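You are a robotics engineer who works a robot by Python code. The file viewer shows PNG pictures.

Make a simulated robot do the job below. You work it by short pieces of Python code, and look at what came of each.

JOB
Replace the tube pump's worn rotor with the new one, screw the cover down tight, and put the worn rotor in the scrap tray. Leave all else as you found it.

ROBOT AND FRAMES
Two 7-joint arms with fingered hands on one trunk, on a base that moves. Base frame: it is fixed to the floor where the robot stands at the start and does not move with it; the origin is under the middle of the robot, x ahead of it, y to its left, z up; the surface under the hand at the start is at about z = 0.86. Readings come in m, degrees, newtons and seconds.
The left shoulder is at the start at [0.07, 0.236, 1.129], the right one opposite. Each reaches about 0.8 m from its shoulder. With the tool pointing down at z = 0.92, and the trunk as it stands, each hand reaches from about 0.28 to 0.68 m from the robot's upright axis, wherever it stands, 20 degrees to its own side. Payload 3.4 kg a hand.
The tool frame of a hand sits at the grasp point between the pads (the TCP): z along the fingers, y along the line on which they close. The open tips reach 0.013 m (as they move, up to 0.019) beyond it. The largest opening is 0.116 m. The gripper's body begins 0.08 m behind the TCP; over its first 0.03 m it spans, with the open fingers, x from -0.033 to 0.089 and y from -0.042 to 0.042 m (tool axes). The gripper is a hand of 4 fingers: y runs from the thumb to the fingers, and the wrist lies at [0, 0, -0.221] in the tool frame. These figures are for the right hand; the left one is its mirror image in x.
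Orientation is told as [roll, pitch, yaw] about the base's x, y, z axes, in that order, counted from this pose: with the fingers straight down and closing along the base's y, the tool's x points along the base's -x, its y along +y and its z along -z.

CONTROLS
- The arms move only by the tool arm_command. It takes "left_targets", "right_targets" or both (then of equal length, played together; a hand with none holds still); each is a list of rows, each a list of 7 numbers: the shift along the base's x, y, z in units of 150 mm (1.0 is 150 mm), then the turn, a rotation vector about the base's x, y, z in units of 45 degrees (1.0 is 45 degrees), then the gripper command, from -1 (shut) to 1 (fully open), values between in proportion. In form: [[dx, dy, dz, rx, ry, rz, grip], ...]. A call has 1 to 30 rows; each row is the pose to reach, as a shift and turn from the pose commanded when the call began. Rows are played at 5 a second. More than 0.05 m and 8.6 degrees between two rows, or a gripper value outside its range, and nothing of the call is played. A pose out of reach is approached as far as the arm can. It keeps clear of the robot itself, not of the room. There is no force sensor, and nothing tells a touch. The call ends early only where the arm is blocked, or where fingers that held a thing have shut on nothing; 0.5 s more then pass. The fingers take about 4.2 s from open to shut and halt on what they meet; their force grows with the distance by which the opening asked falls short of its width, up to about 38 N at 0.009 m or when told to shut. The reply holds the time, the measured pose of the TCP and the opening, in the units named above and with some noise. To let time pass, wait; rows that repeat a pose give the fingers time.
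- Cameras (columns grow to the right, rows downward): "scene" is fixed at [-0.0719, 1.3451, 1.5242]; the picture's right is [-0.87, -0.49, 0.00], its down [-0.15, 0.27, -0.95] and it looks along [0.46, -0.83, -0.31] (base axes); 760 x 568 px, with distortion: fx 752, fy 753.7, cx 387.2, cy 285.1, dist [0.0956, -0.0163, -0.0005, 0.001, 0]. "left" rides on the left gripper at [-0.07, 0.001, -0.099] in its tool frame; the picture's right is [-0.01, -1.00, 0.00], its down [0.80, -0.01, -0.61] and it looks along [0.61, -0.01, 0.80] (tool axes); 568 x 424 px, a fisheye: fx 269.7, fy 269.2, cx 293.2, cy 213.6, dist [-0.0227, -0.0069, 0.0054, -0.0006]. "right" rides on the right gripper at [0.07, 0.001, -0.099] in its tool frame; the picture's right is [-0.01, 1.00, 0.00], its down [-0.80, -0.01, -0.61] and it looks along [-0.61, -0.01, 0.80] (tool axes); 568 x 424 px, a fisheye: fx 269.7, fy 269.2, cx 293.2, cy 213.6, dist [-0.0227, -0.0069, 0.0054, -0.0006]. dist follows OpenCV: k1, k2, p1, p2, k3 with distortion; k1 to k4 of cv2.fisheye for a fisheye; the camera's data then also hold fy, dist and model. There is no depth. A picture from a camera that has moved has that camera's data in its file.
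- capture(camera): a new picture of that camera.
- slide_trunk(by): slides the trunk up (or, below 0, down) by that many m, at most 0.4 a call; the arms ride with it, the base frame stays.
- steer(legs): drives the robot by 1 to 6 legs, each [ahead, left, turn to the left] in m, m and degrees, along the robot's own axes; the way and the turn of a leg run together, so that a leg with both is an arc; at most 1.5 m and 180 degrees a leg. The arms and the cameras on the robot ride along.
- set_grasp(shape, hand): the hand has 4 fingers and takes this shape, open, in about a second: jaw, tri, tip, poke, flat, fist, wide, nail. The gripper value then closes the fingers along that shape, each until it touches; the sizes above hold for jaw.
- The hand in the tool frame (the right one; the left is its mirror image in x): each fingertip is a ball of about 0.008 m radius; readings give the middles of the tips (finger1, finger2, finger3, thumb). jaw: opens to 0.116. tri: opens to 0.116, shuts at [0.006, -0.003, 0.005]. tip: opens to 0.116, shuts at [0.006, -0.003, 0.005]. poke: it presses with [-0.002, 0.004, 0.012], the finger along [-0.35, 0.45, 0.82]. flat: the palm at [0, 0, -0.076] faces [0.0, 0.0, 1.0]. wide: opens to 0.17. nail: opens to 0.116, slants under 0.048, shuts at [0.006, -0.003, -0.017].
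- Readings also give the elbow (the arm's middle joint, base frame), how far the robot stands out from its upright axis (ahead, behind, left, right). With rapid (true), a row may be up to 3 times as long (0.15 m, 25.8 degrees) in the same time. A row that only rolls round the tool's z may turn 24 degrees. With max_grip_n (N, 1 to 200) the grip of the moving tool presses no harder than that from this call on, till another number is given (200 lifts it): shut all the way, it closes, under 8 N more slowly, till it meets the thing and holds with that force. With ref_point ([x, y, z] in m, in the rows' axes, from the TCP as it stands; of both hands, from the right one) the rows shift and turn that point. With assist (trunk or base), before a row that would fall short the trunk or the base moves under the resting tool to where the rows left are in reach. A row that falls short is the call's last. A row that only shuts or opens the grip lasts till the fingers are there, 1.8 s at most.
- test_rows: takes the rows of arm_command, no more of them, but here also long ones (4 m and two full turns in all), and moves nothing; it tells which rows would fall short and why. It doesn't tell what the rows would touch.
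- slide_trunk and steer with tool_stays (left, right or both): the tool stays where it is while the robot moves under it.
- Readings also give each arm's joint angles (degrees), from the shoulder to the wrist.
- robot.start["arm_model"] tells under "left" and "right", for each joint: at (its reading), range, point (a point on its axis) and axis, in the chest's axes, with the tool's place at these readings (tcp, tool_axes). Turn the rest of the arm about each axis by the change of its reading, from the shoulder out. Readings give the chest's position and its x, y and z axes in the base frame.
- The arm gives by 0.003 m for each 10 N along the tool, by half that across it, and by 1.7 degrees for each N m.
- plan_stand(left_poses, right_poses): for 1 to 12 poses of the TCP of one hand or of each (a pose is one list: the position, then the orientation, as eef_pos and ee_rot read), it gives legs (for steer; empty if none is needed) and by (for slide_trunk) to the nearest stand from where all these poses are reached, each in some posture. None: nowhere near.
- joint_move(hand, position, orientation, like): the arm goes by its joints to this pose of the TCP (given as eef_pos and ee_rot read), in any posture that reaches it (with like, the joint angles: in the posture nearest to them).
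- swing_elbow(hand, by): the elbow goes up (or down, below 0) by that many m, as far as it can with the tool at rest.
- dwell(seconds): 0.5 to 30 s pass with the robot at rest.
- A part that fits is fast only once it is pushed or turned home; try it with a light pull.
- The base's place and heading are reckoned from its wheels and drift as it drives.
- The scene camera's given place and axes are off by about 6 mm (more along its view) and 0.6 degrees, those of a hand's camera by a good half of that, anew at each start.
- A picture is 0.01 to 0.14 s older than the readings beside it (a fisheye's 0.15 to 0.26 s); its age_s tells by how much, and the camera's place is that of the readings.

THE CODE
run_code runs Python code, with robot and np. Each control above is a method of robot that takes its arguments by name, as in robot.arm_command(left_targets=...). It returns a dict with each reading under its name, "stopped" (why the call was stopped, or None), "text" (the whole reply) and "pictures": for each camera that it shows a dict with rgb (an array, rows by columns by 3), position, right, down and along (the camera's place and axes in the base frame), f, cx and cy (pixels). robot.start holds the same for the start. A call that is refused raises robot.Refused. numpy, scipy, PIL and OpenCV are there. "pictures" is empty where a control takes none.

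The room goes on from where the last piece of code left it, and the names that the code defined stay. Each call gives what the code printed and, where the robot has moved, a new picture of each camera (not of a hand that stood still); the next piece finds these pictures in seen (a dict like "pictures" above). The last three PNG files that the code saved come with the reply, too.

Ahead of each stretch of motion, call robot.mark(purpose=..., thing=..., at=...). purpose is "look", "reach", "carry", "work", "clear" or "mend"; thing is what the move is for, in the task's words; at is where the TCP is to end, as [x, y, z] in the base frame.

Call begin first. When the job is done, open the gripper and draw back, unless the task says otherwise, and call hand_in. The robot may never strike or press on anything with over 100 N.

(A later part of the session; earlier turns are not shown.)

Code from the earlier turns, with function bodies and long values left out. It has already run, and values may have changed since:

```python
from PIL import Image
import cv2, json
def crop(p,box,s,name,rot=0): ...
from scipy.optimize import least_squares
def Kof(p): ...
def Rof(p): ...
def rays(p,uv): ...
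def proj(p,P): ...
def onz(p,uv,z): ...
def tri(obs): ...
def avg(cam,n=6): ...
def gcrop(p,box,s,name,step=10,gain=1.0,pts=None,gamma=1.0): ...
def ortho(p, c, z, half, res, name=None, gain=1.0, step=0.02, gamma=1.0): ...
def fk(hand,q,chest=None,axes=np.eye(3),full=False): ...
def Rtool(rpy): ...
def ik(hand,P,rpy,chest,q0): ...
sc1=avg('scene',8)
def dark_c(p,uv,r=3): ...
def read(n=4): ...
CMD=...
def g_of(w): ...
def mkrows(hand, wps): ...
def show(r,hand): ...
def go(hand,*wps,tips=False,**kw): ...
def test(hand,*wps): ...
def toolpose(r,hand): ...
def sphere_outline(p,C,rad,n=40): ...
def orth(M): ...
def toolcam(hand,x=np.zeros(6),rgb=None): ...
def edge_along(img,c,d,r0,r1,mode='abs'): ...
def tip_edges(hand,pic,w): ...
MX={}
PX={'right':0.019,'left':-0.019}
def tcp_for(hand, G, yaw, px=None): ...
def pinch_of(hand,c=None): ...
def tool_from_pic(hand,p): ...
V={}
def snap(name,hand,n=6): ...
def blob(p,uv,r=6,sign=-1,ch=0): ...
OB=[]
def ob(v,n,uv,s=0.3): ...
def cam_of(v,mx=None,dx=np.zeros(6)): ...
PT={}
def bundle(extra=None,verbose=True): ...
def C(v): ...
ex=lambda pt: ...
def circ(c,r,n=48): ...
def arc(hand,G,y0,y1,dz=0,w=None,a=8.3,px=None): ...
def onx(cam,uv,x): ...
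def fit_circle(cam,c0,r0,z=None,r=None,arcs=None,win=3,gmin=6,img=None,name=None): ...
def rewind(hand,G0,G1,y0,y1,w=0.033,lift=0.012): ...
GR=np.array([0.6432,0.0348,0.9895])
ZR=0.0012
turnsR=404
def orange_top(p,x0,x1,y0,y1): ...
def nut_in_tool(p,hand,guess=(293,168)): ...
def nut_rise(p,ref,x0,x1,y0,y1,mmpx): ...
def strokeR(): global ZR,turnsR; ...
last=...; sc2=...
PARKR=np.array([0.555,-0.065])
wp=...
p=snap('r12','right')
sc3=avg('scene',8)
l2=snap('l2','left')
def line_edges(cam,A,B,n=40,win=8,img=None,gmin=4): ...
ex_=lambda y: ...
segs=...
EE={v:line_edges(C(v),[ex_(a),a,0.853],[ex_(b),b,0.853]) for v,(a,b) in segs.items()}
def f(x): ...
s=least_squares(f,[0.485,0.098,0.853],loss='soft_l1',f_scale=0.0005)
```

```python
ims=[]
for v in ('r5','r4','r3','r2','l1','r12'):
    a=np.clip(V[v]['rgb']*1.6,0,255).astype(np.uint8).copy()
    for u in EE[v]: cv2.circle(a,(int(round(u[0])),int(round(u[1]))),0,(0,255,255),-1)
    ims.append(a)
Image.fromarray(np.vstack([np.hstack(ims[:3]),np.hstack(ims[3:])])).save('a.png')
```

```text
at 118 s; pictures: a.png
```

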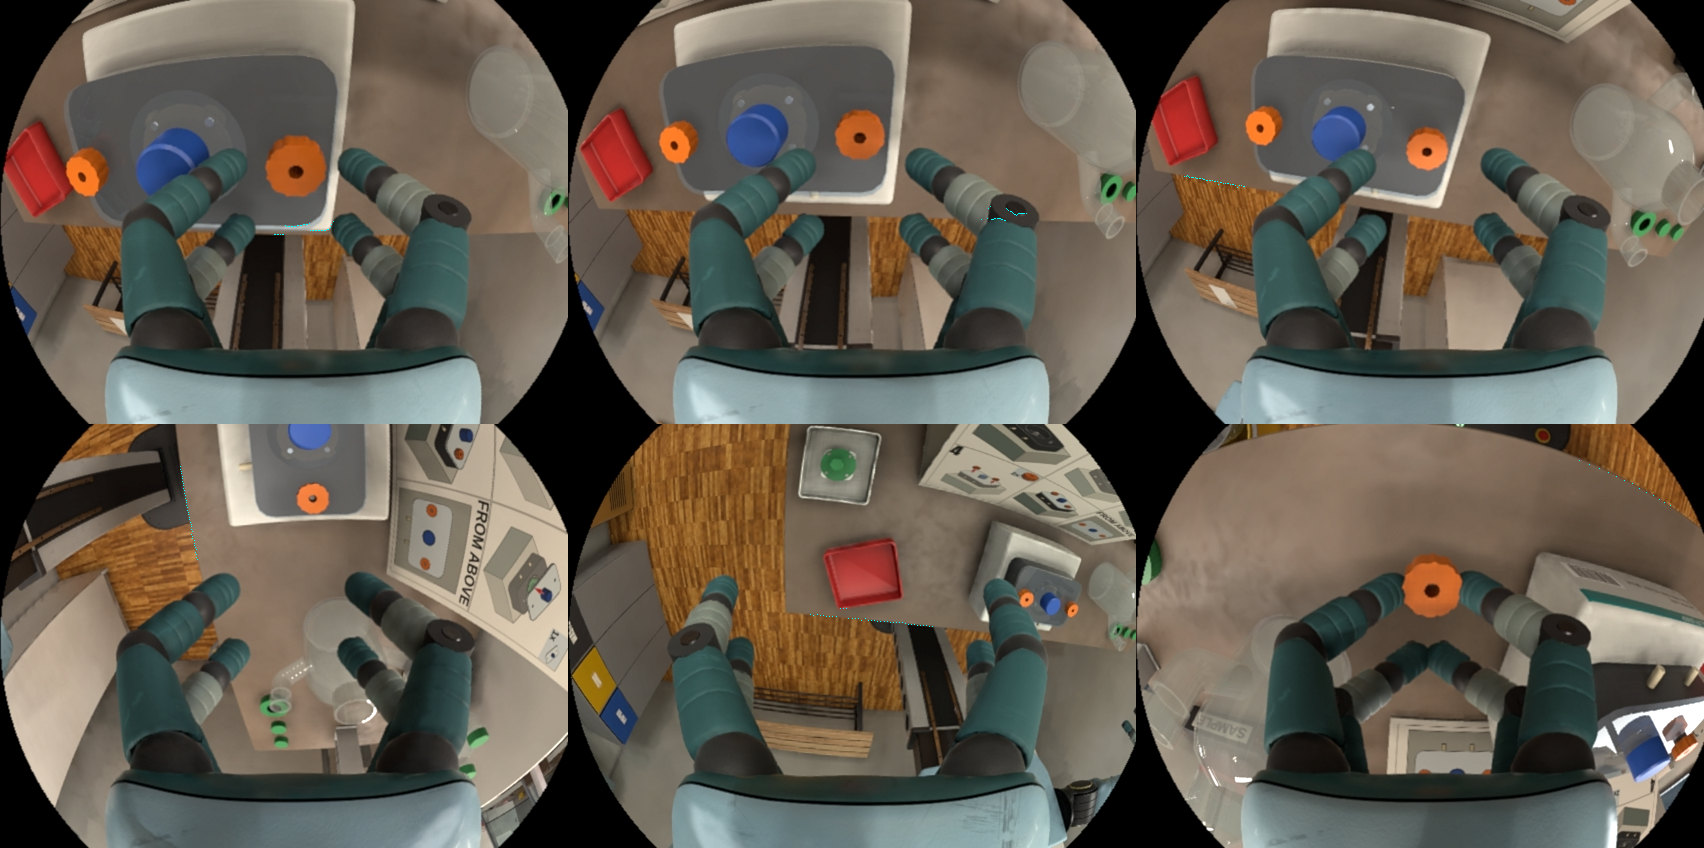

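```python
ex_=lambda y:0.479+0.093*y
segs=[('r1',-0.3,0.3),('r12',-0.16,0.15),('r4',0.0,0.06),('r4',0.27,0.42),('r5',-0.1,-0.07),('r5',0.25,0.33),('r3',0.3,0.45),('r3',-0.02,0.06),('r2',-0.04,0.1),('l1',0.2,0.38),('r8',0.1,0.25),('r7',0.0,0.1)]
EE=[(v,line_edges(C(v),[ex_(a),a,0.854],[ex_(b),b,0.854],win=4,n=30)) for v,a,b in segs]; EE=[e for e in EE if len(e[1])>3]
def f(x): return np.concatenate([(lambda P:P[:,0]-x[0]-x[1]*P[:,1])(onz(C(v),E,x[2])) for v,E in EE])
s=least_squares(f,[0.485,0.098,0.853],loss='soft_l1',f_scale=0.0005); print(s.x)
for v,E in EE:
    P=onz(C(v),E,s.x[2]); print(v,len(E),round(np.median(P[:,0]-s.x[0]-s.x[1]*P[:,1])*1000,2))
```

```text
[0.4788 0.1025 0.8581]
r1 30 0.78
r12 24 -0.69
r4 29 -0.42
r4 30 0.68
r5 30 0.38
r5 20 -0.01
r3 30 -0.25
r3 29 -0.38
r2 30 -0.18
l1 30 1.21
r8 22 -0.78
r7 30 0.31
at 118 s; pictures: none, as the robot has not moved
```

```python
ZT=0.858
P0=CMD['right']['p'].copy()
r=go('right',dict(p=[*P0[:2],0.888],v=0.024),dict(p=[*P0[:2],0.878]),dict(p=[*P0[:2],0.872]),tips=True); p=snap('r13','right')
print(blob(p,(295,167),10),blob(V['r12'],(295,167),10))
gcrop(p,(200,90,400,250),5,'a.png',20,1.5)
sc3=avg('scene',8); gcrop(sc3,(420,305,490,365),12,'b.png',gain=1.6)
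```

```text
t 119.5 stop None | pos [0.5724, -0.0644, 0.8739] err mm [-1.6  0.6  1.9] rot [0.1, 0.1, 0.2] w 0.0173 q [92.5, 59.6, -124.7, 128.1, 69.6, -63.9, -17.5]
   >> right joints allow a turn about the tool's z of: [190.0, -160.0]
   tips [[0.0195, 0.0196, 0.0041], [-0.0188, 0.0097, 0.0034], [-0.0192, -0.0121, 0.0026], [0.0181, -0.0177, 0.0036]]
r13 tool [ 0.5741 -0.0661  0.8748] err mm [ 0.1 -1.1  2.8] rpy [0.22 0.   0.23]
[294.7721 166.8259] [295.5153 166.2214]
at 120 s; pictures: scene, right, a.png, b.png
```

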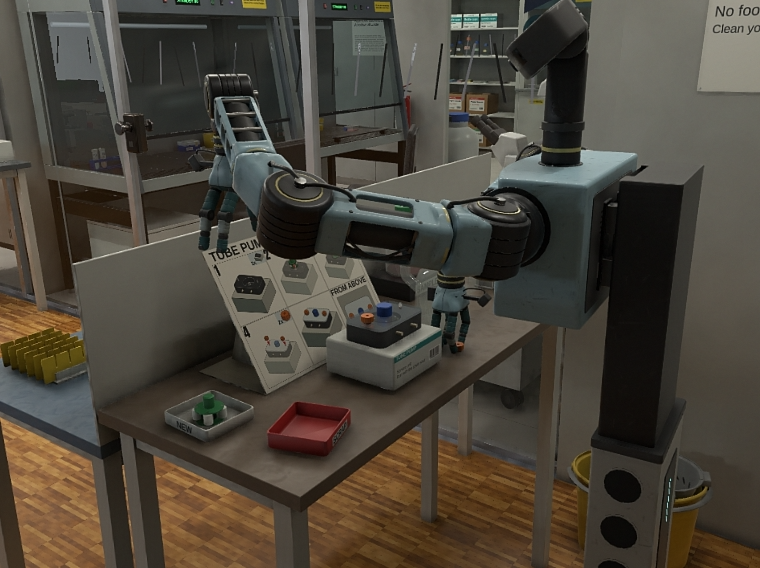

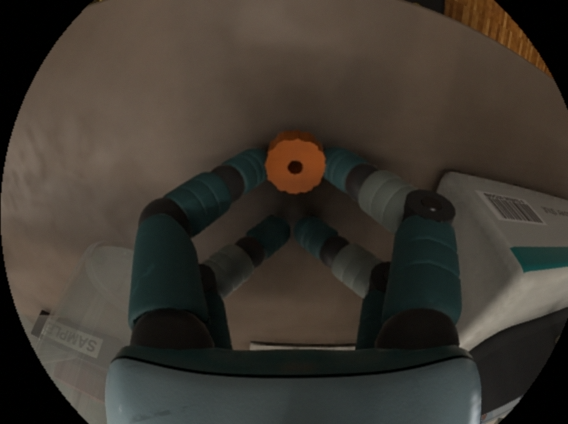

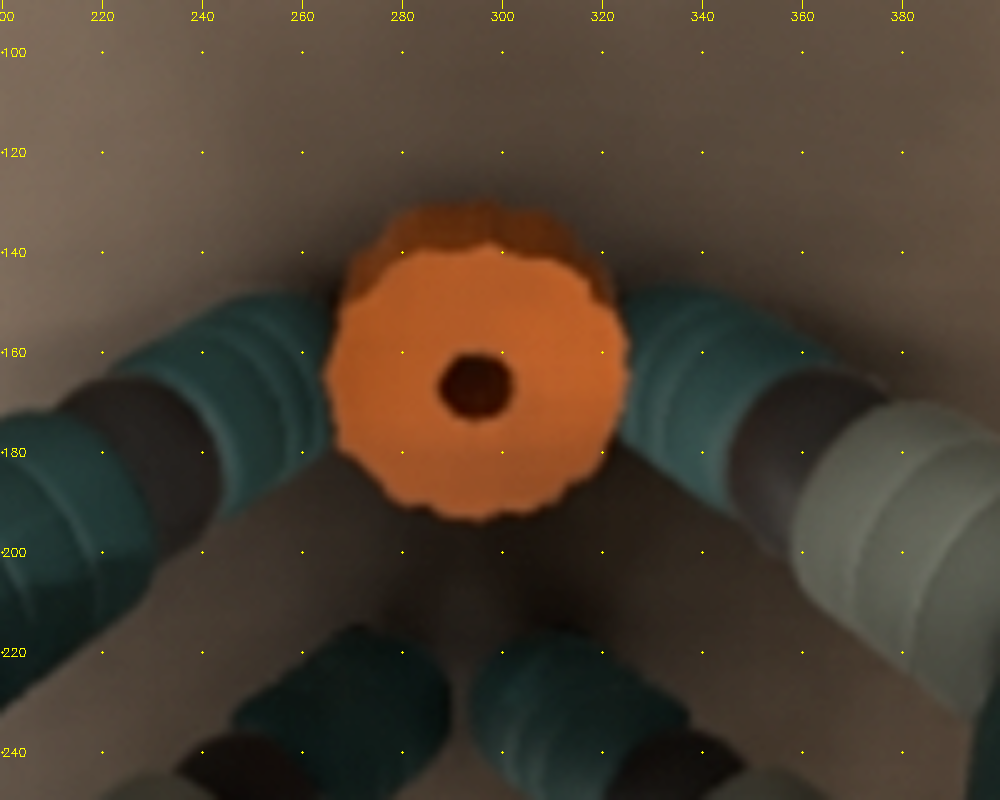

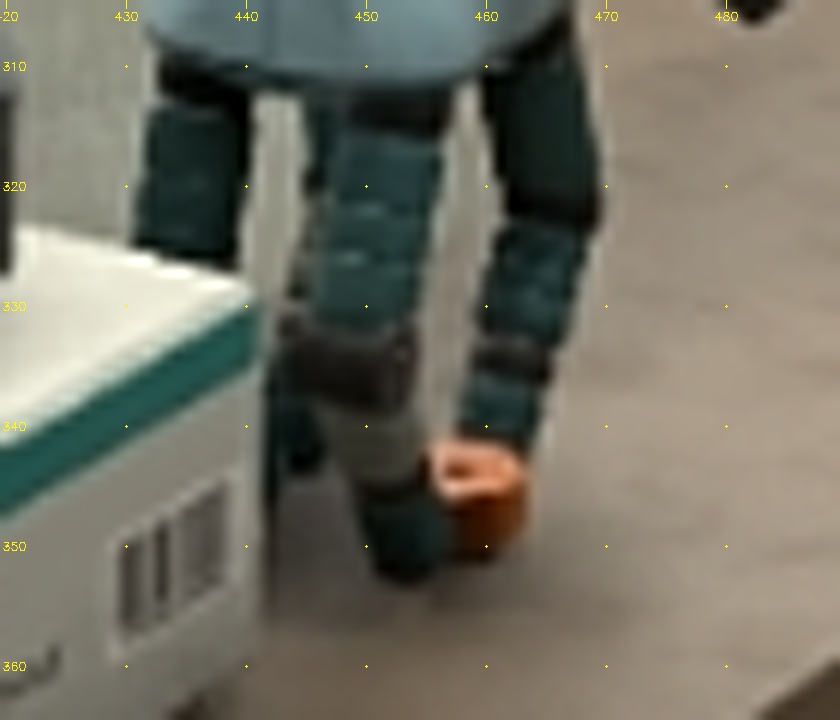

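```python
robot.mark(purpose="clear",thing="right thumb nut",at=[float(P0[0]),float(P0[1]),0.96])
r=go('right',dict(w=0.036),dict(d=[0,0,0.008]),dict(d=[0,0,0.02]),dict(p=[*P0[:2],0.96])); p=snap('r14','right')
NL=PT['NL'].copy(); GL=np.array([NL[0],NL[1],0.9895])
robot.mark(purpose="reach",thing="left thumb nut of the cover",at=list(map(float,tcp_for('left',GL,-158))))
wp=[dict(p=tcp_for('left',[0.68,0.22,1.10],-90),yaw=-90,w=0.034),dict(p=tcp_for('left',GL+[0,0,0.03],-156),yaw=-156,w=0.034)]
test('left',*wp)
r=go('left',wp[0]); p=snap('l3','left'); gcrop(p,(0,0,568,424),2,'a.png',50,1.5)
gcrop(V['r14'],(0,0,568,424),2,'b.png',50,1.5)
```

```text
t 121.8 stop None | pos [0.5707, -0.062, 0.9599] err mm [-3.3  3.  -0.1] rot [0.1, 0.1, 0.3] w 0.0368 q [101.9, 65.5, -117.0, 135.8, 81.7, -75.1, -20.2]
   >> right joints allow a turn about the tool's z of: [190.0, -150.0]
r14 tool [ 0.5725 -0.0641  0.9601] err mm [-1.5  0.9  0.1] rpy [ 0.18 -0.04  0.34]
19 every row is in reach
left fingertips at the last pose, as now bent (base frame): [[0.681, 0.09, 1.02], [0.716, 0.105, 1.02], [0.663, 0.226, 1.02], [0.628, 0.211, 1.02]]
t 125.4 stop None | pos [0.6795, 0.2372, 1.1058] err mm [-0.5 -1.8  0.8] rot [-0.1, 0.0, -89.9] w 0.0332 q [98.3, 33.7, -85.5, 102.7, -81.2, 97.2, -109.9]
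   >> left joints allow a turn about the tool's z of: [60.0, -310.0]
l3 tool [0.6806 0.2374 1.1049] err mm [ 0.6 -1.6 -0.1] rpy [ -0.07   0.13 -89.88]
at 125 s; pictures: scene, right, left, a.png, b.png
```

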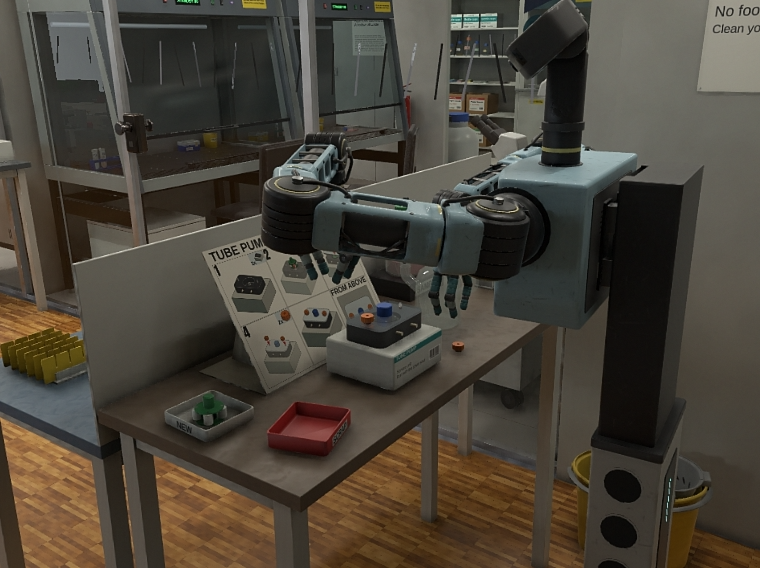

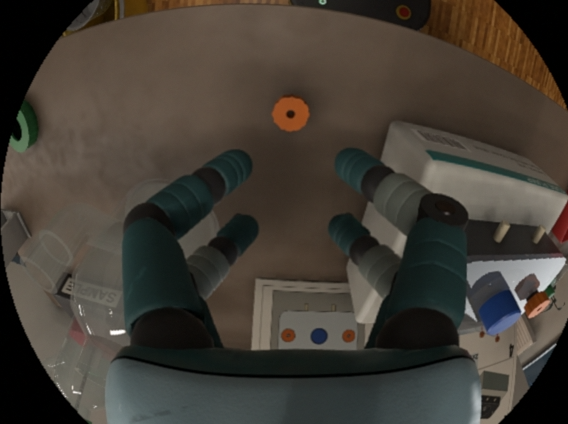

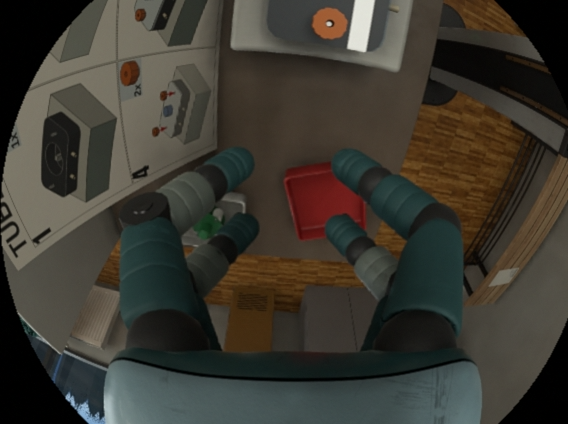

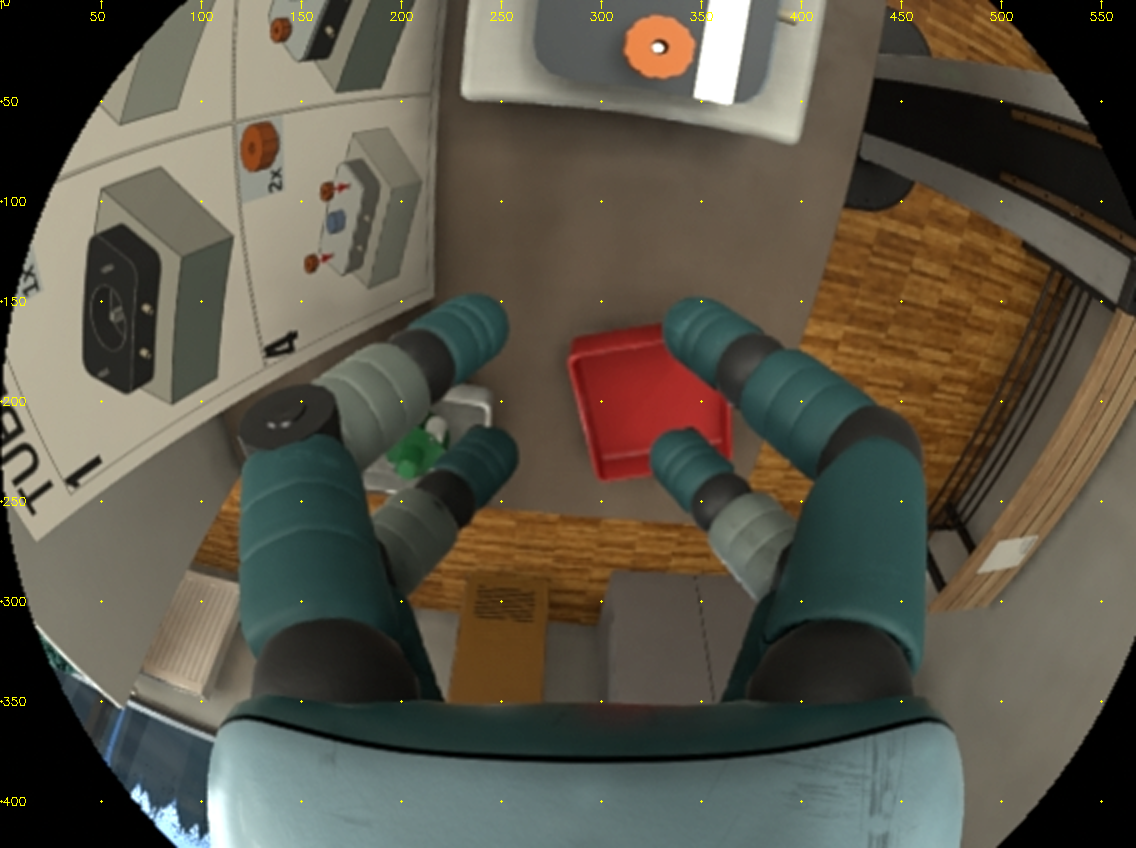

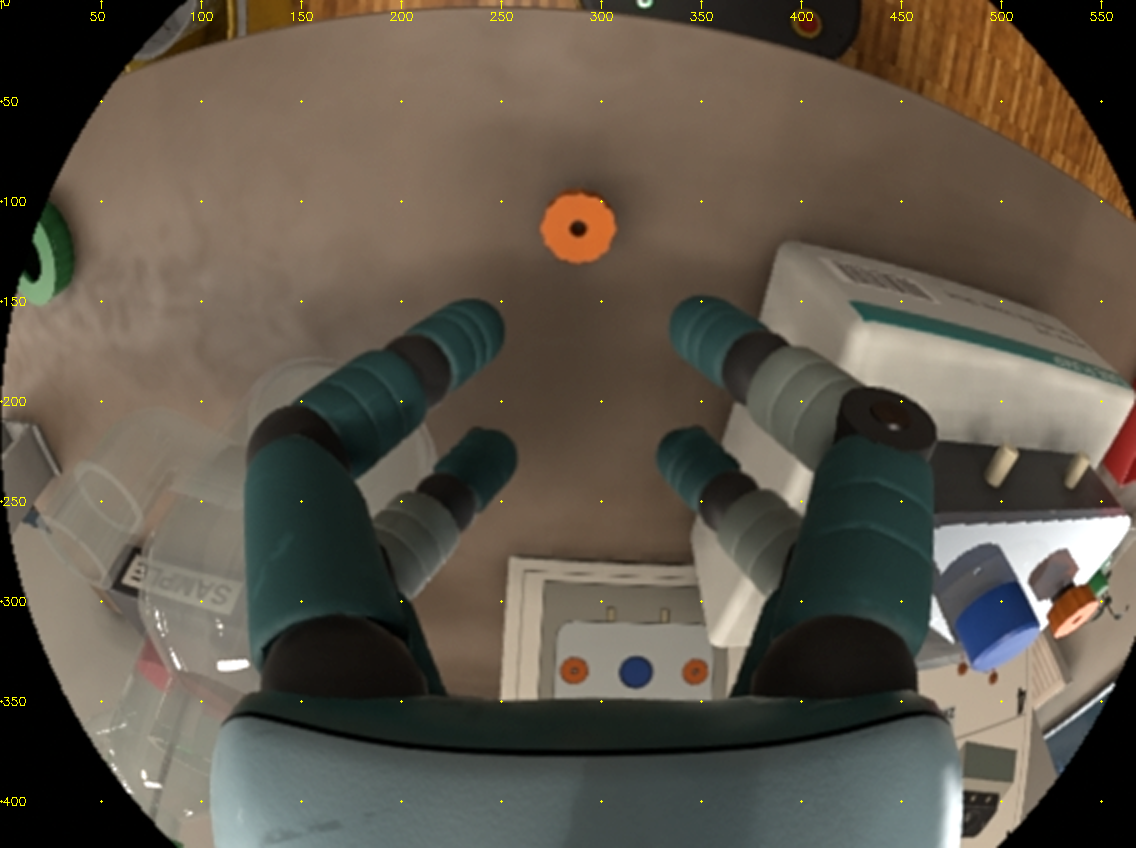

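```python
r=go('left',wp[1],tips=True); p=snap('l4','left'); cc=cam_of('l4')
ob('l3','NL',(329.3,23.2),.5)
for n,rr,sg,ch in (('NL',9,-1,0),):
    u0=proj(cc,PT[n])[0]; u=blob(p,u0,rr,sg,ch); print(n,u0,u); ob('l4',n,u)
print(proj(cam_of('l3'),PT['NL']))
gcrop(p,(90,0,400,260),4,'a.png',20,1.5,pts=proj(cc,[PT[n] for n in ('pA','pB','pC')]))
gcrop(V['l3'],(305,0,355,45),12,'b.png',10,1.2)
```

```text
t 127.6 stop None | pos [0.6732, 0.1561, 1.0259] err mm [ 0.7 -2.5  1.4] rot [-0.3, -0.3, -156.0] w 0.0336 q [89.6, 19.5, -89.6, 96.2, -90.1, 90.5, -169.3]
   >> left joints allow a turn about the tool's z of: [0.0, -340.0]
   tips [[-0.0194, 0.0248, 0.0055], [0.0186, 0.0257, 0.0051], [0.0195, -0.0258, 0.0053], [-0.0196, -0.025, 0.0045]]
l4 tool [0.6734 0.1583 1.0228] err mm [ 0.9 -0.3 -1.7] rpy [  -0.36   -0.21 -156.01]
NL [293.8337 142.5561] [294.3416 137.9172]
[[329.2322  21.8203]]
at 128 s; pictures: scene, left, a.png, b.png
```

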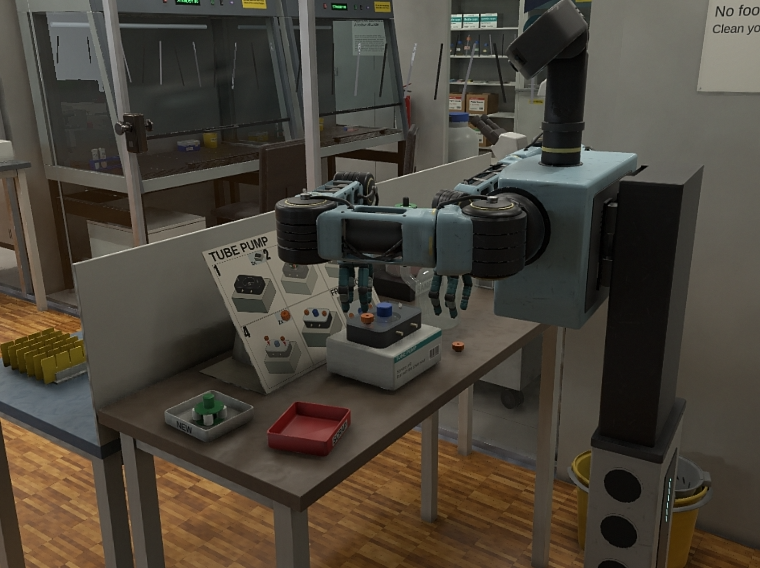

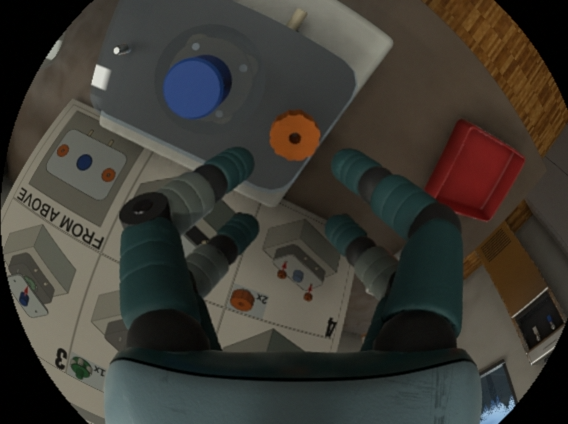

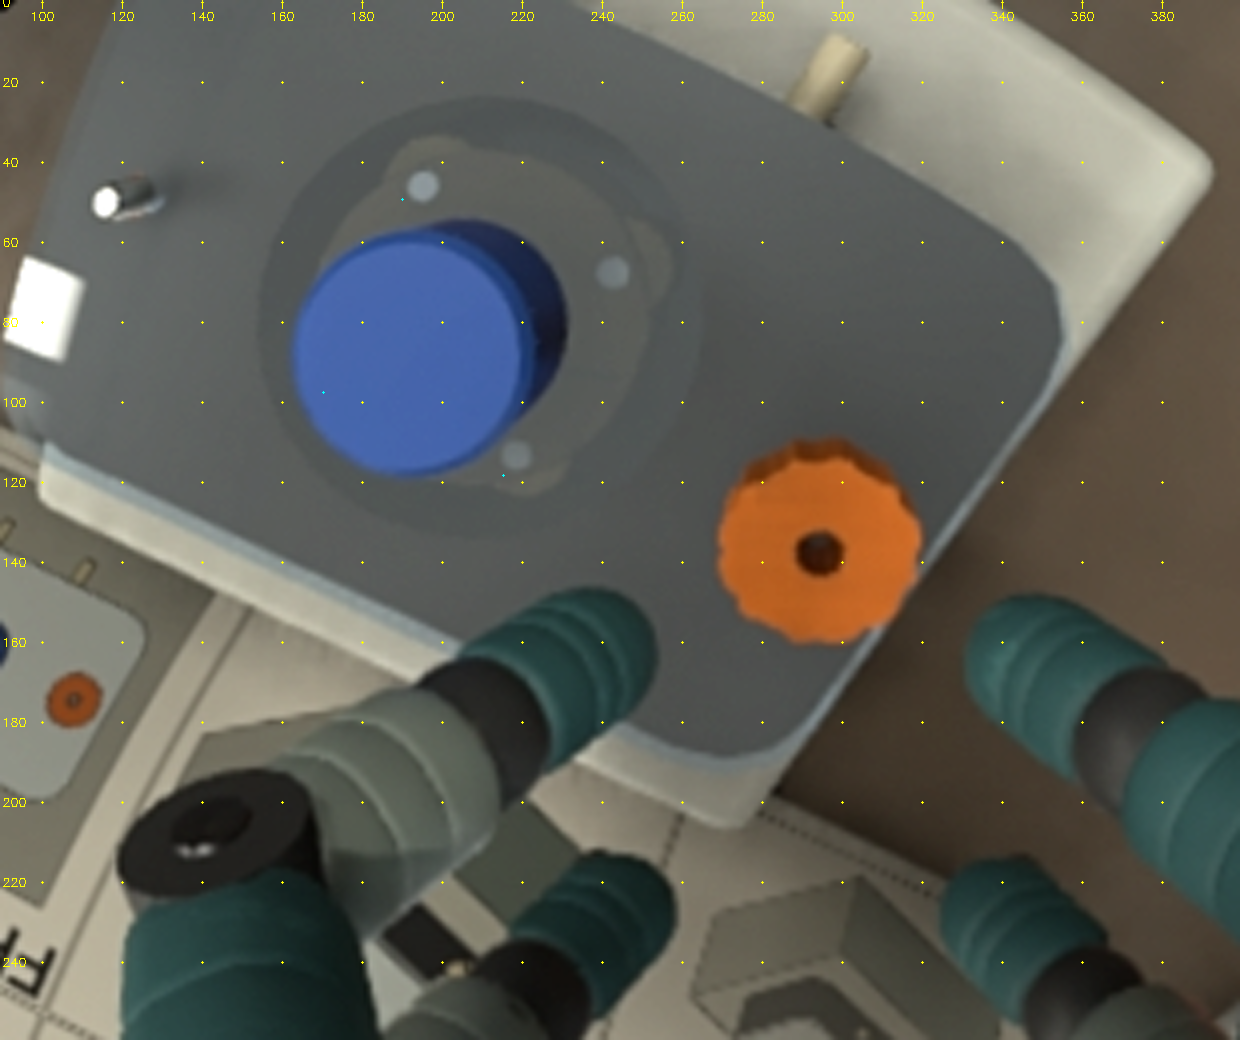

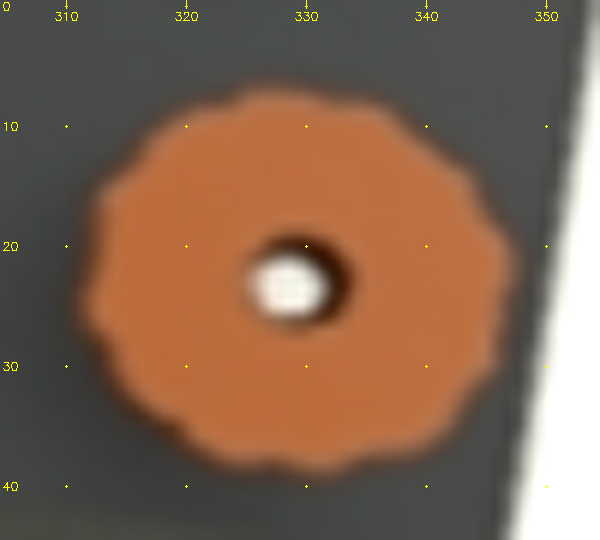

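```python
p=V['l4']
ob('l4','pC',blob(p,(195.3,46),7,1,None));ob('l4','pD',blob(p,(242.7,67.5),7,1,None));ob('l4','pA',(218.6,113.2),.4);ob('l4','sR',(116,49.9));ob('l2','sR',(501.6,182.3),.6)
bundle(ex); c=C('l4'); print('nut in tool',c['T'].T@(PT['NL']-c['P']))
pin=c['P']+c['T']@np.array([-0.019,0,0.005]); d=PT['NL']-[0,0,0.006]-pin; print(d, pinch_of('left')+d)
```

```text
cost 98.46389411922928 pix 1.9833976720925506
right [ 1.47 -0.86 -1.4 ] [-0.26  0.02 -0.06] sd [0.42 0.36 0.47]
left [-1.21 -0.51 -0.72] [-0.05  0.03 -0.24] sd [0.48 0.43 0.41]
l1 [-0.32 -0.1   0.22] [-0.04  0.05 -0.06]
l2 [ 0.03 -0.05  0.04] [-0.01 -0.    0.01]
l3 [-0.08 -0.56  0.05] [-0.03  0.    0.  ]
l4 [1.46 0.25 1.64] [-0.09 -0.03  0.14]
r1 [-0.24  0.12 -0.03] [0.01 0.03 0.04]
r2 [-0.09  0.    0.11] [0.01 0.03 0.06]
r3 [ 0.83 -0.77 -0.38] [-0.05 -0.03 -0.05]
r4 [ 0.03  0.39 -0.35] [ 0.08 -0.    0.26]
r5 [-0.02  0.9   0.19] [-0.01  0.   -0.04]
r6 [-0.21 -0.61 -0.96] [-0.04  0.02  0.02]
r7 [-1.3   0.76 -0.04] [ 0.01 -0.01 -0.04]
r8 [-0.1  -0.33 -0.48] [ 0.07  0.02 -0.25]
NL [0.6551 0.1508 0.9953] [0.3 0.4 0.6]
NR [0.6431 0.0351 0.9955] [0.3 0.3 0.6]
pA [0.6664 0.1069 0.972 ] [0.3 0.4 0.6]
pB [0.663  0.0759 0.972 ] [0.3 0.3 0.6]
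pC [0.6318 0.0791 0.972 ] [0.3 0.3 0.6]
sR [0.6435 0.0322 0.9818] [0.7 1.9 2.6]
nut in tool [-0.0211 -0.0008  0.0291]
[-0.0024 -0.0001 -0.0301] [0.6527 0.1508 0.9894]
at 128 s; pictures: none, as the robot has not moved
```

```python
OB[:]=[o for o in OB if not(o[0]=='l2')]
r=go('left',dict(d=[-0.0015,0,-0.018]),dict(d=[0,0,-0.0125])); p=snap('l5','left')
def off(p,hand,z=-0.0005):
    u=blob(p,(293,167),10); return u,(onz(toolcam(hand,MX[hand]),u,z)[0]-[PX[hand],0,0])[:2]*1000
print(off(p,'left')); print(nut_in_tool(p,'left'))
gcrop(p,(60,30,400,260),4,'a.png',20,1.5)
```

```text
t 128.6 stop None | pos [0.6717, 0.1587, 0.996] err mm [0.7 0.1 2. ] rot [-0.3, -0.4, -156.1] w 0.0336 q [87.0, 19.7, -91.8, 96.6, -92.9, 87.7, -168.9]
   >> left joints allow a turn about the tool's z of: [0.0, -340.0]
l5 tool [0.67   0.1586 0.9941] err mm [-1.   0.   0.1] rpy [  -0.34   -0.24 -155.94]
(array([292.9526, 167.9083]), array([-0.1048, -0.0063]))
(array([292.9526, 167.9083]), array([-0.0189, -0.    ,  0.    ]), np.float64(0.003057470414237476), 0.04)
at 129 s; pictures: scene, left, a.png
```

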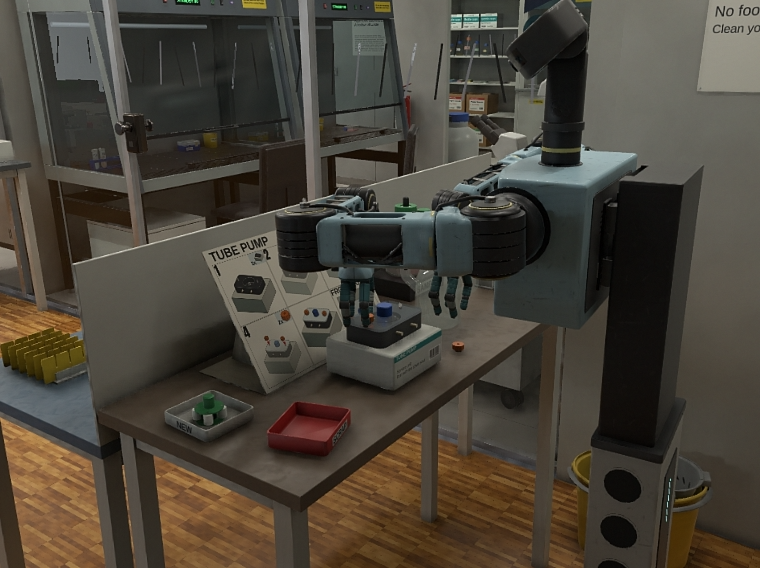

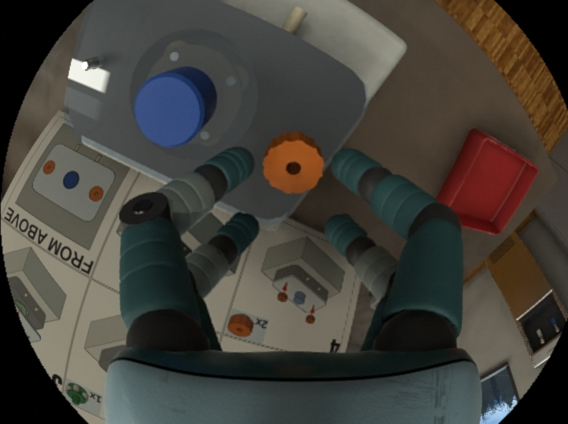

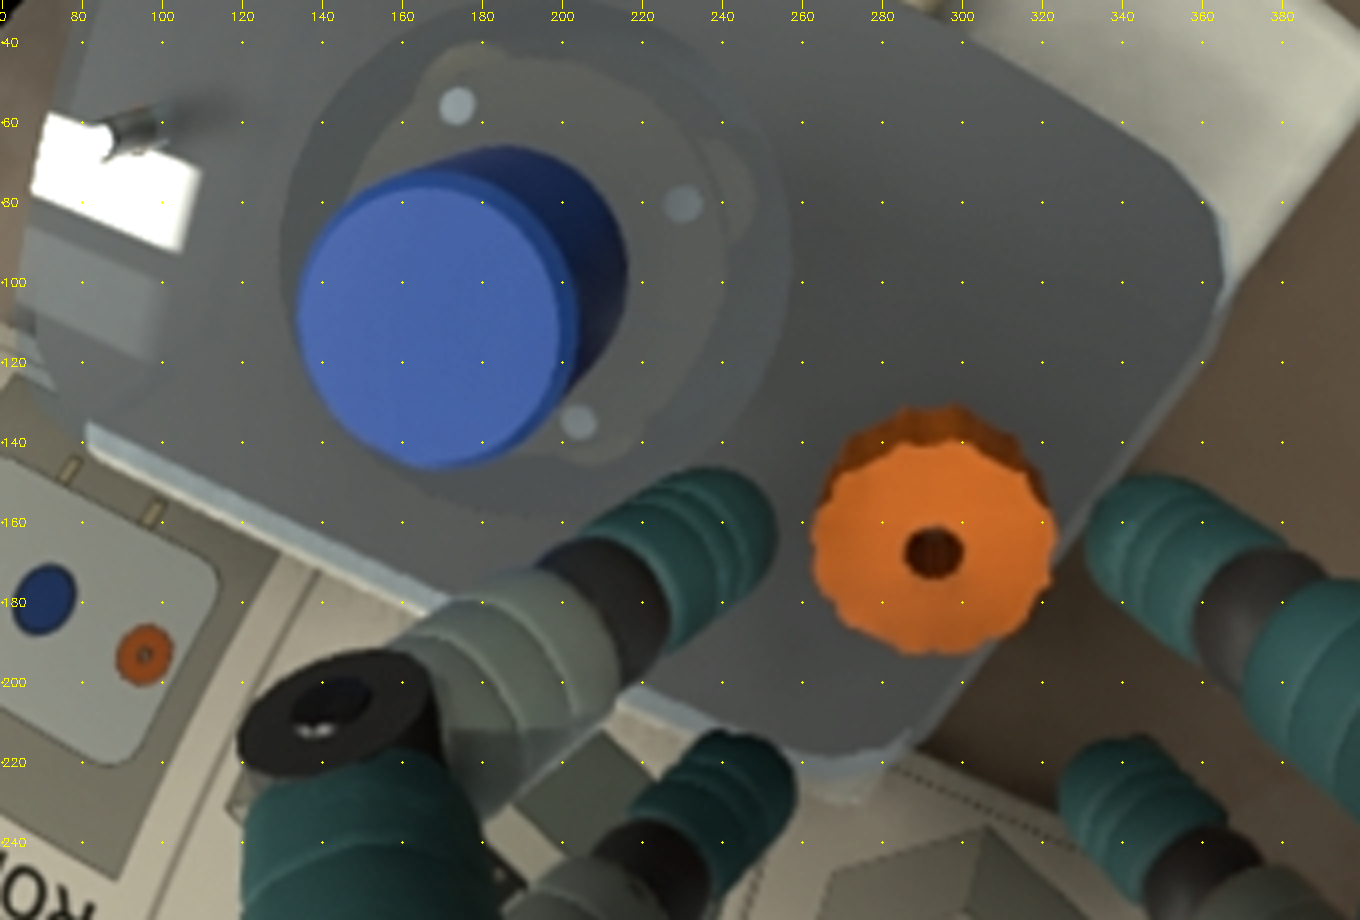

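```python
ob('l5','NL',(292.95,167.91));ob('l5','pC',blob(p,(173.8,56),8,1,None));ob('l5','pD',blob(p,(230.3,80.3),8,1,None));ob('l5','pA',(204.1,135),.4)
GL=np.array([0.6543,0.1510,0.989])
robot.mark(purpose="work",thing="unscrew the left thumb nut",at=list(map(float,tcp_for('left',GL,20))))
r=go('left',dict(w=0.015,n=2),*arc('left',GL,-156,20,0.0005),tips=True); p=snap('l6','left'); turnsL=176; ZL=0.0005
print(off(p,'left'))
gcrop(p,(200,60,540,280),4,'a.png',20,1.5)
sc3=avg('scene',8); gcrop(sc3,(335,280,425,350),10,'b.png',gain=1.4)
```

```text
t 134.6 stop None | pos [0.637, 0.1432, 0.9945] err mm [ 0.6 -1.3  0. ] rot [0.2, -0.1, 20.1] w 0.0199 q [83.5, 19.0, -89.0, 103.1, -96.5, 90.3, 14.3]
   >> left joints allow a turn about the tool's z of: [180.0, -160.0]
   tips [[-0.019, 0.0174, 0.0037], [0.0195, 0.0055, -0.0003], [0.0183, -0.0051, 0.0005], [-0.0191, -0.0166, 0.0041]]
l6 tool [0.637  0.1437 0.9955] err mm [ 0.5 -0.8  1. ] rpy [-0.02  0.05 20.21]
(array([293.2016, 170.1647]), array([ 0.9616, -0.1225]))
at 135 s; pictures: scene, left, a.png, b.png
```

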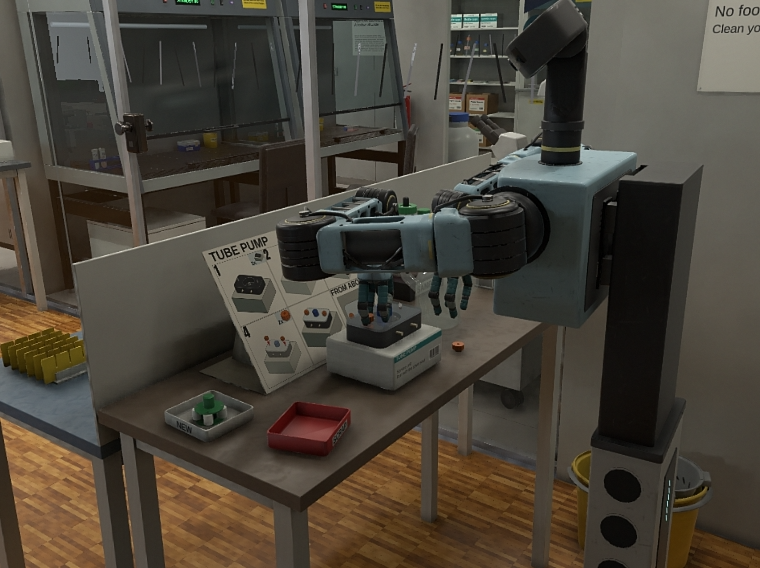

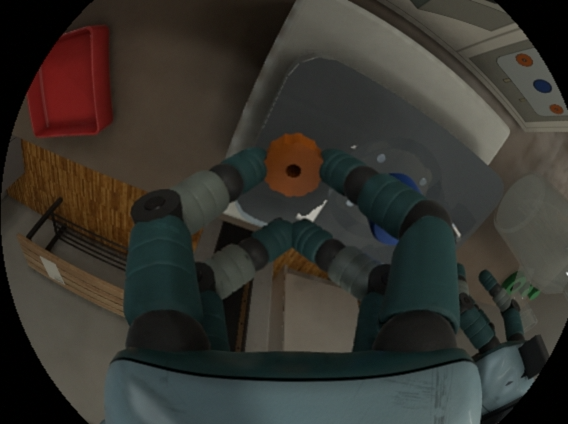

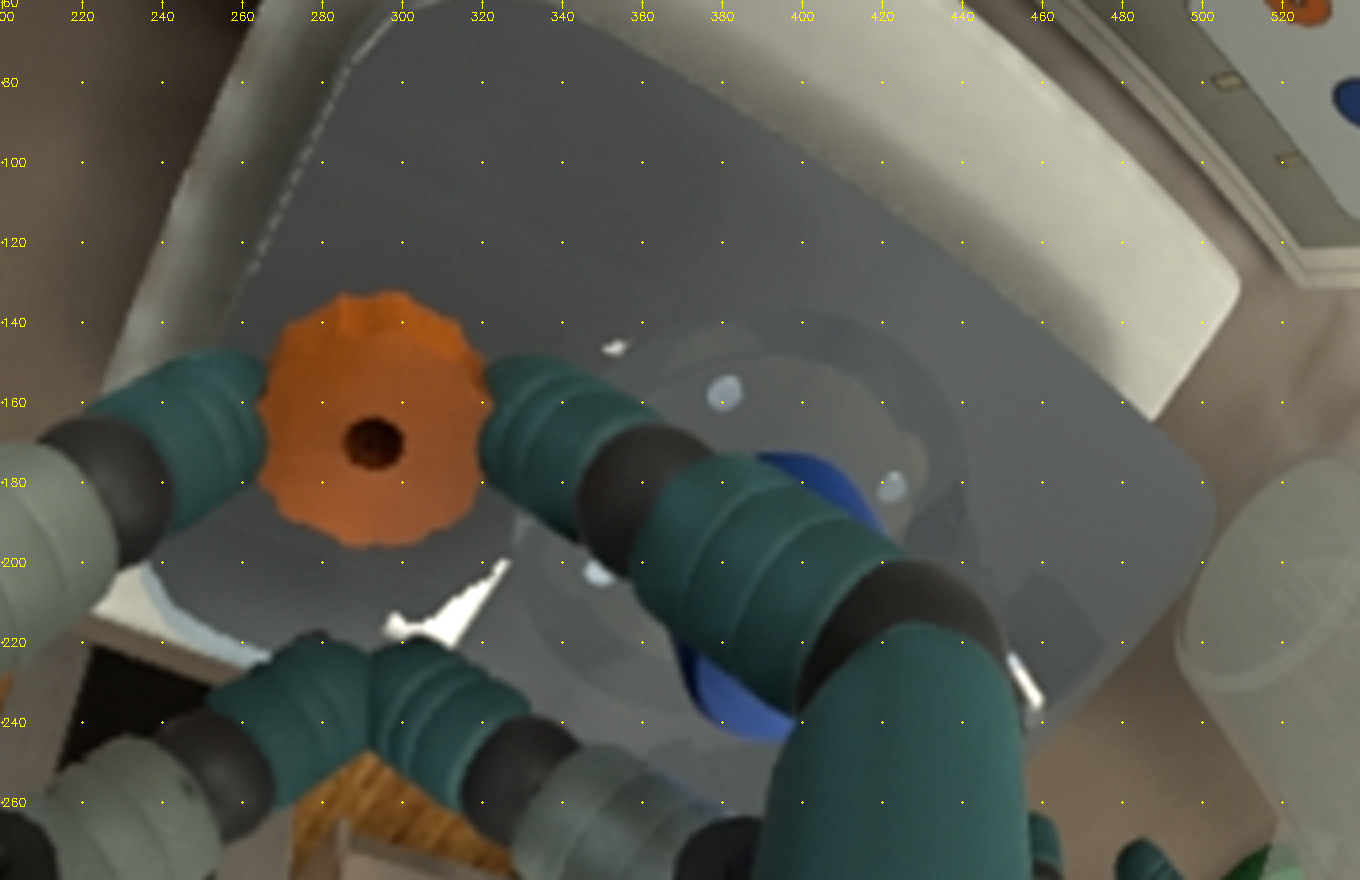

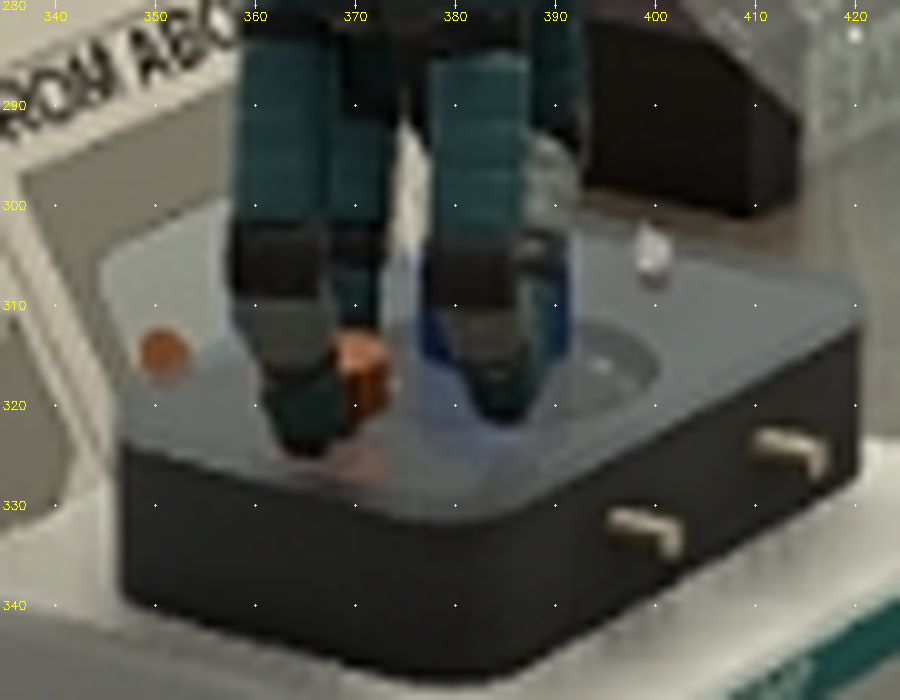

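```python
ob('l6','pA',blob(p,(380.6,157.8),7,1,None));ob('l6','pB',blob(p,(422.6,181.2),6,1,None));ob('l6','pD',(349.2,202.3),.6);ob('l6','NL',(293.2,169.8),.6)
corrL=np.zeros(3)
def strokeL(pull=0.0):
    global ZL,turnsL,corrL
    G1=GL+[0,0,ZL]
    r=go('left',*rewind('left',pinch_of('left'),G1+corrL,20,-156,lift=0.011))
    if r['stopped']: return None
    q=avg('left',2); u,e=off(q,'left'); print('  offset',e)
    dw=Rtool([0,0,-156])@np.r_[e/1000,0]; Gc=G1+corrL+0.7*dw; corrL=corrL+0.5*dw
    if abs(e[0])>3.2: print('OFF CENTRE'); return None
    wp=[dict(p=tcp_for('left',Gc,-156),w=0.015,n=1),dict(w=0.015),*arc('left',G1,-156,20,0.0005)]
    if pull: wp.append(dict(d=[0,0,pull]))
    r=go('left',*wp); ZL+=0.00049; turnsL+=176
    p=snap('tmp','left',3); s_=avg('scene',6); print(turnsL,off(p,'left')[1],'rise',nut_rise(s_,sc1,369,371,304,319,2.08))
    return None if r['stopped'] else p
print('rise',nut_rise(sc3,sc1,369,371,304,319,2.08))
for k in range(3):
    p=strokeL()
    if p is None: break
```

```text
rise 0.2
t 140.2 stop None | pos [0.6722, 0.1589, 0.9937] err mm [ 0.5  0.2 -0.8] rot [-0.3, -0.2, -156.1] w 0.033 q [86.1, 19.8, -91.2, 96.7, -93.9, 88.0, -169.0]
   >> left joints allow a turn about the tool's z of: [0.0, -340.0]
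  offset [0.3132 0.5471]
t 146.3 stop None | pos [0.6362, 0.143, 0.995] err mm [-0.2 -1.5  0. ] rot [-0.2, -0.2, 20.0] w 0.016 q [83.0, 19.1, -88.2, 103.6, -97.0, 90.8, 14.3]
   >> left joints allow a turn about the tool's z of: [180.0, -160.0]
tmp tool [0.6365 0.1428 0.9959] err mm [ 0.  -1.7  0.9] rpy [-0.2  -0.04 20.04]
352 [-0.3726  0.3456] rise 0.92
t 151.9 stop None | pos [0.6723, 0.1585, 0.9955] err mm [ 0.4 -0.   0.5] rot [0.0, -0.3, -156.2] w 0.0321 q [85.8, 19.9, -90.6, 96.6, -93.9, 88.3, -169.3]
   >> left joints allow a turn about the tool's z of: [0.0, -340.0]
  offset [-0.1259 -0.033 ]
t 158.0 stop None | pos [0.6372, 0.1429, 0.9971] err mm [ 0.8 -1.6  1.6] rot [-0.1, -0.1, 19.7] w 0.0175 q [82.1, 18.9, -87.3, 103.2, -97.6, 91.6, 13.8]
   >> left joints allow a turn about the tool's z of: [180.0, -160.0]
tmp tool [0.6369 0.1437 0.9956] err mm [ 0.5 -0.8  0.1] rpy [-0.14 -0.02 19.71]
528 [0.3951 0.7677] rise 1.26
t 163.7 stop None | pos [0.6714, 0.1588, 0.9968] err mm [-0.4  0.3  1.3] rot [-0.2, -0.2, -156.1] w 0.0326 q [85.5, 20.1, -90.1, 97.1, -94.3, 88.8, -169.0]
   >> left joints allow a turn about the tool's z of: [0.0, -350.0]
  offset [0.2815 1.5757]
t 169.2 stop None | pos [0.6361, 0.1436, 0.9958] err mm [-0.3 -0.9 -0.2] rot [0.0, 0.1, 19.8] w 0.0198 q [81.2, 18.9, -86.3, 102.8, -98.0, 92.6, 13.4]
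   >> left joints allow a turn about the tool's z of: [180.0, -160.0]
tmp tool [0.6379 0.1423 0.997 ] err mm [ 1.5 -2.2  1.1] rpy [ 0.01  0.2  19.79]
704 [0.5159 0.1586] rise 1.78
at 169 s; pictures: scene
```

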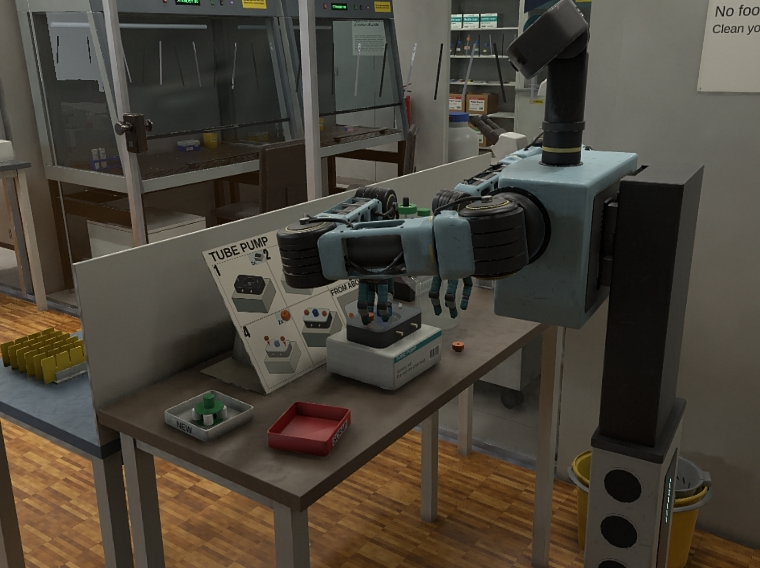

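```python
for k in range(4):
    p=strokeL(0.003 if k==3 else 0)
    if p is None: break
sc3=avg('scene',8); gcrop(sc3,(335,280,425,350),8,'b.png',gain=1.4); gcrop(V['tmp'],(200,60,540,280),3,'a.png',20,1.5)
```

```text
t 174.8 stop None | pos [0.6713, 0.1575, 0.9968] err mm [-1.  -0.4  0.8] rot [-0.1, -0.3, -156.1] w 0.0343 q [85.0, 19.8, -89.6, 96.6, -94.6, 89.2, -169.3]
   >> left joints allow a turn about the tool's z of: [0.0, -350.0]
  offset [ 1.1097 -0.0114]
t 181.0 stop None | pos [0.6366, 0.1434, 0.9957] err mm [ 0.2 -1.1 -0.8] rot [0.1, 0.1, 19.9] w 0.0182 q [79.5, 18.6, -84.6, 103.1, -99.3, 94.2, 13.7]
   >> left joints allow a turn about the tool's z of: [180.0, -160.0]
tmp tool [0.6363 0.1442 0.9959] err mm [-0.1 -0.3 -0.5] rpy [ 0.11  0.18 20.09]
880 [-0.013   0.1362] rise 2.43
t 186.7 stop None | pos [0.6742, 0.1568, 0.9966] err mm [ 1.4 -1.3  0.1] rot [0.0, -0.3, -156.0] w 0.0344 q [84.3, 19.7, -88.8, 96.4, -95.2, 89.8, -169.3]
   >> left joints allow a turn about the tool's z of: [0.0, -350.0]
  offset [-0.1449 -0.3624]
t 192.7 stop None | pos [0.6379, 0.1436, 0.9976] err mm [ 1.5 -0.9  0.6] rot [-0.3, 0.2, 19.9] w 0.0184 q [79.5, 18.7, -84.6, 103.0, -99.4, 94.0, 13.6]
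   >> left joints allow a turn about the tool's z of: [180.0, -160.0]
tmp tool [0.6362 0.1436 0.9958] err mm [-0.3 -0.9 -1.2] rpy [-0.06  0.22 20.11]
1056 [ 0.7148 -0.143 ] rise 2.63
t 198.4 stop None | pos [0.6723, 0.1587, 0.9957] err mm [-0.4  0.5 -1.2] rot [-0.2, -0.3, -156.1] w 0.0333 q [84.3, 19.9, -88.8, 96.6, -95.2, 89.9, -169.4]
   >> left joints allow a turn about the tool's z of: [0.0, -350.0]
  offset [-0.2833  0.5409]
t 204.2 stop None | pos [0.6362, 0.1442, 0.9979] err mm [-0.2 -0.3  0.5] rot [0.2, -0.1, 20.0] w 0.0165 q [78.6, 18.4, -83.6, 103.1, -100.3, 95.3, 13.7]
   >> left joints allow a turn about the tool's z of: [180.0, -160.0]
tmp tool [0.6353 0.1436 0.9966] err mm [-1.1 -0.9 -0.9] rpy [ 0.23 -0.12 20.03]
1232 [-0.0575  0.3746] rise 3.18
t 209.9 stop None | pos [0.6731, 0.1579, 0.9965] err mm [ 0.5 -0.  -0.9] rot [-0.1, -0.4, -156.0] w 0.0333 q [83.8, 19.6, -88.3, 96.3, -95.5, 90.2, -169.2]
   >> left joints allow a turn about the tool's z of: [0.0, -350.0]
  offset [ 1.3266 -0.7531]
t 215.5 stop None | pos [0.6371, 0.1433, 0.9988] err mm [ 0.7 -1.2 -2.1] rot [0.2, 0.0, 20.0] w 0.0177 q [78.0, 18.4, -82.7, 103.1, -100.5, 96.0, 13.5]
   >> left joints allow a turn about the tool's z of: [180.0, -160.0]
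tmp tool [0.6378 0.1435 0.9997] err mm [ 1.3 -1.  -1.2] rpy [ 0.18  0.12 20.09]
1408 [0.0625 0.1366] rise 3.72
at 216 s; pictures: scene, b.png, a.png
```

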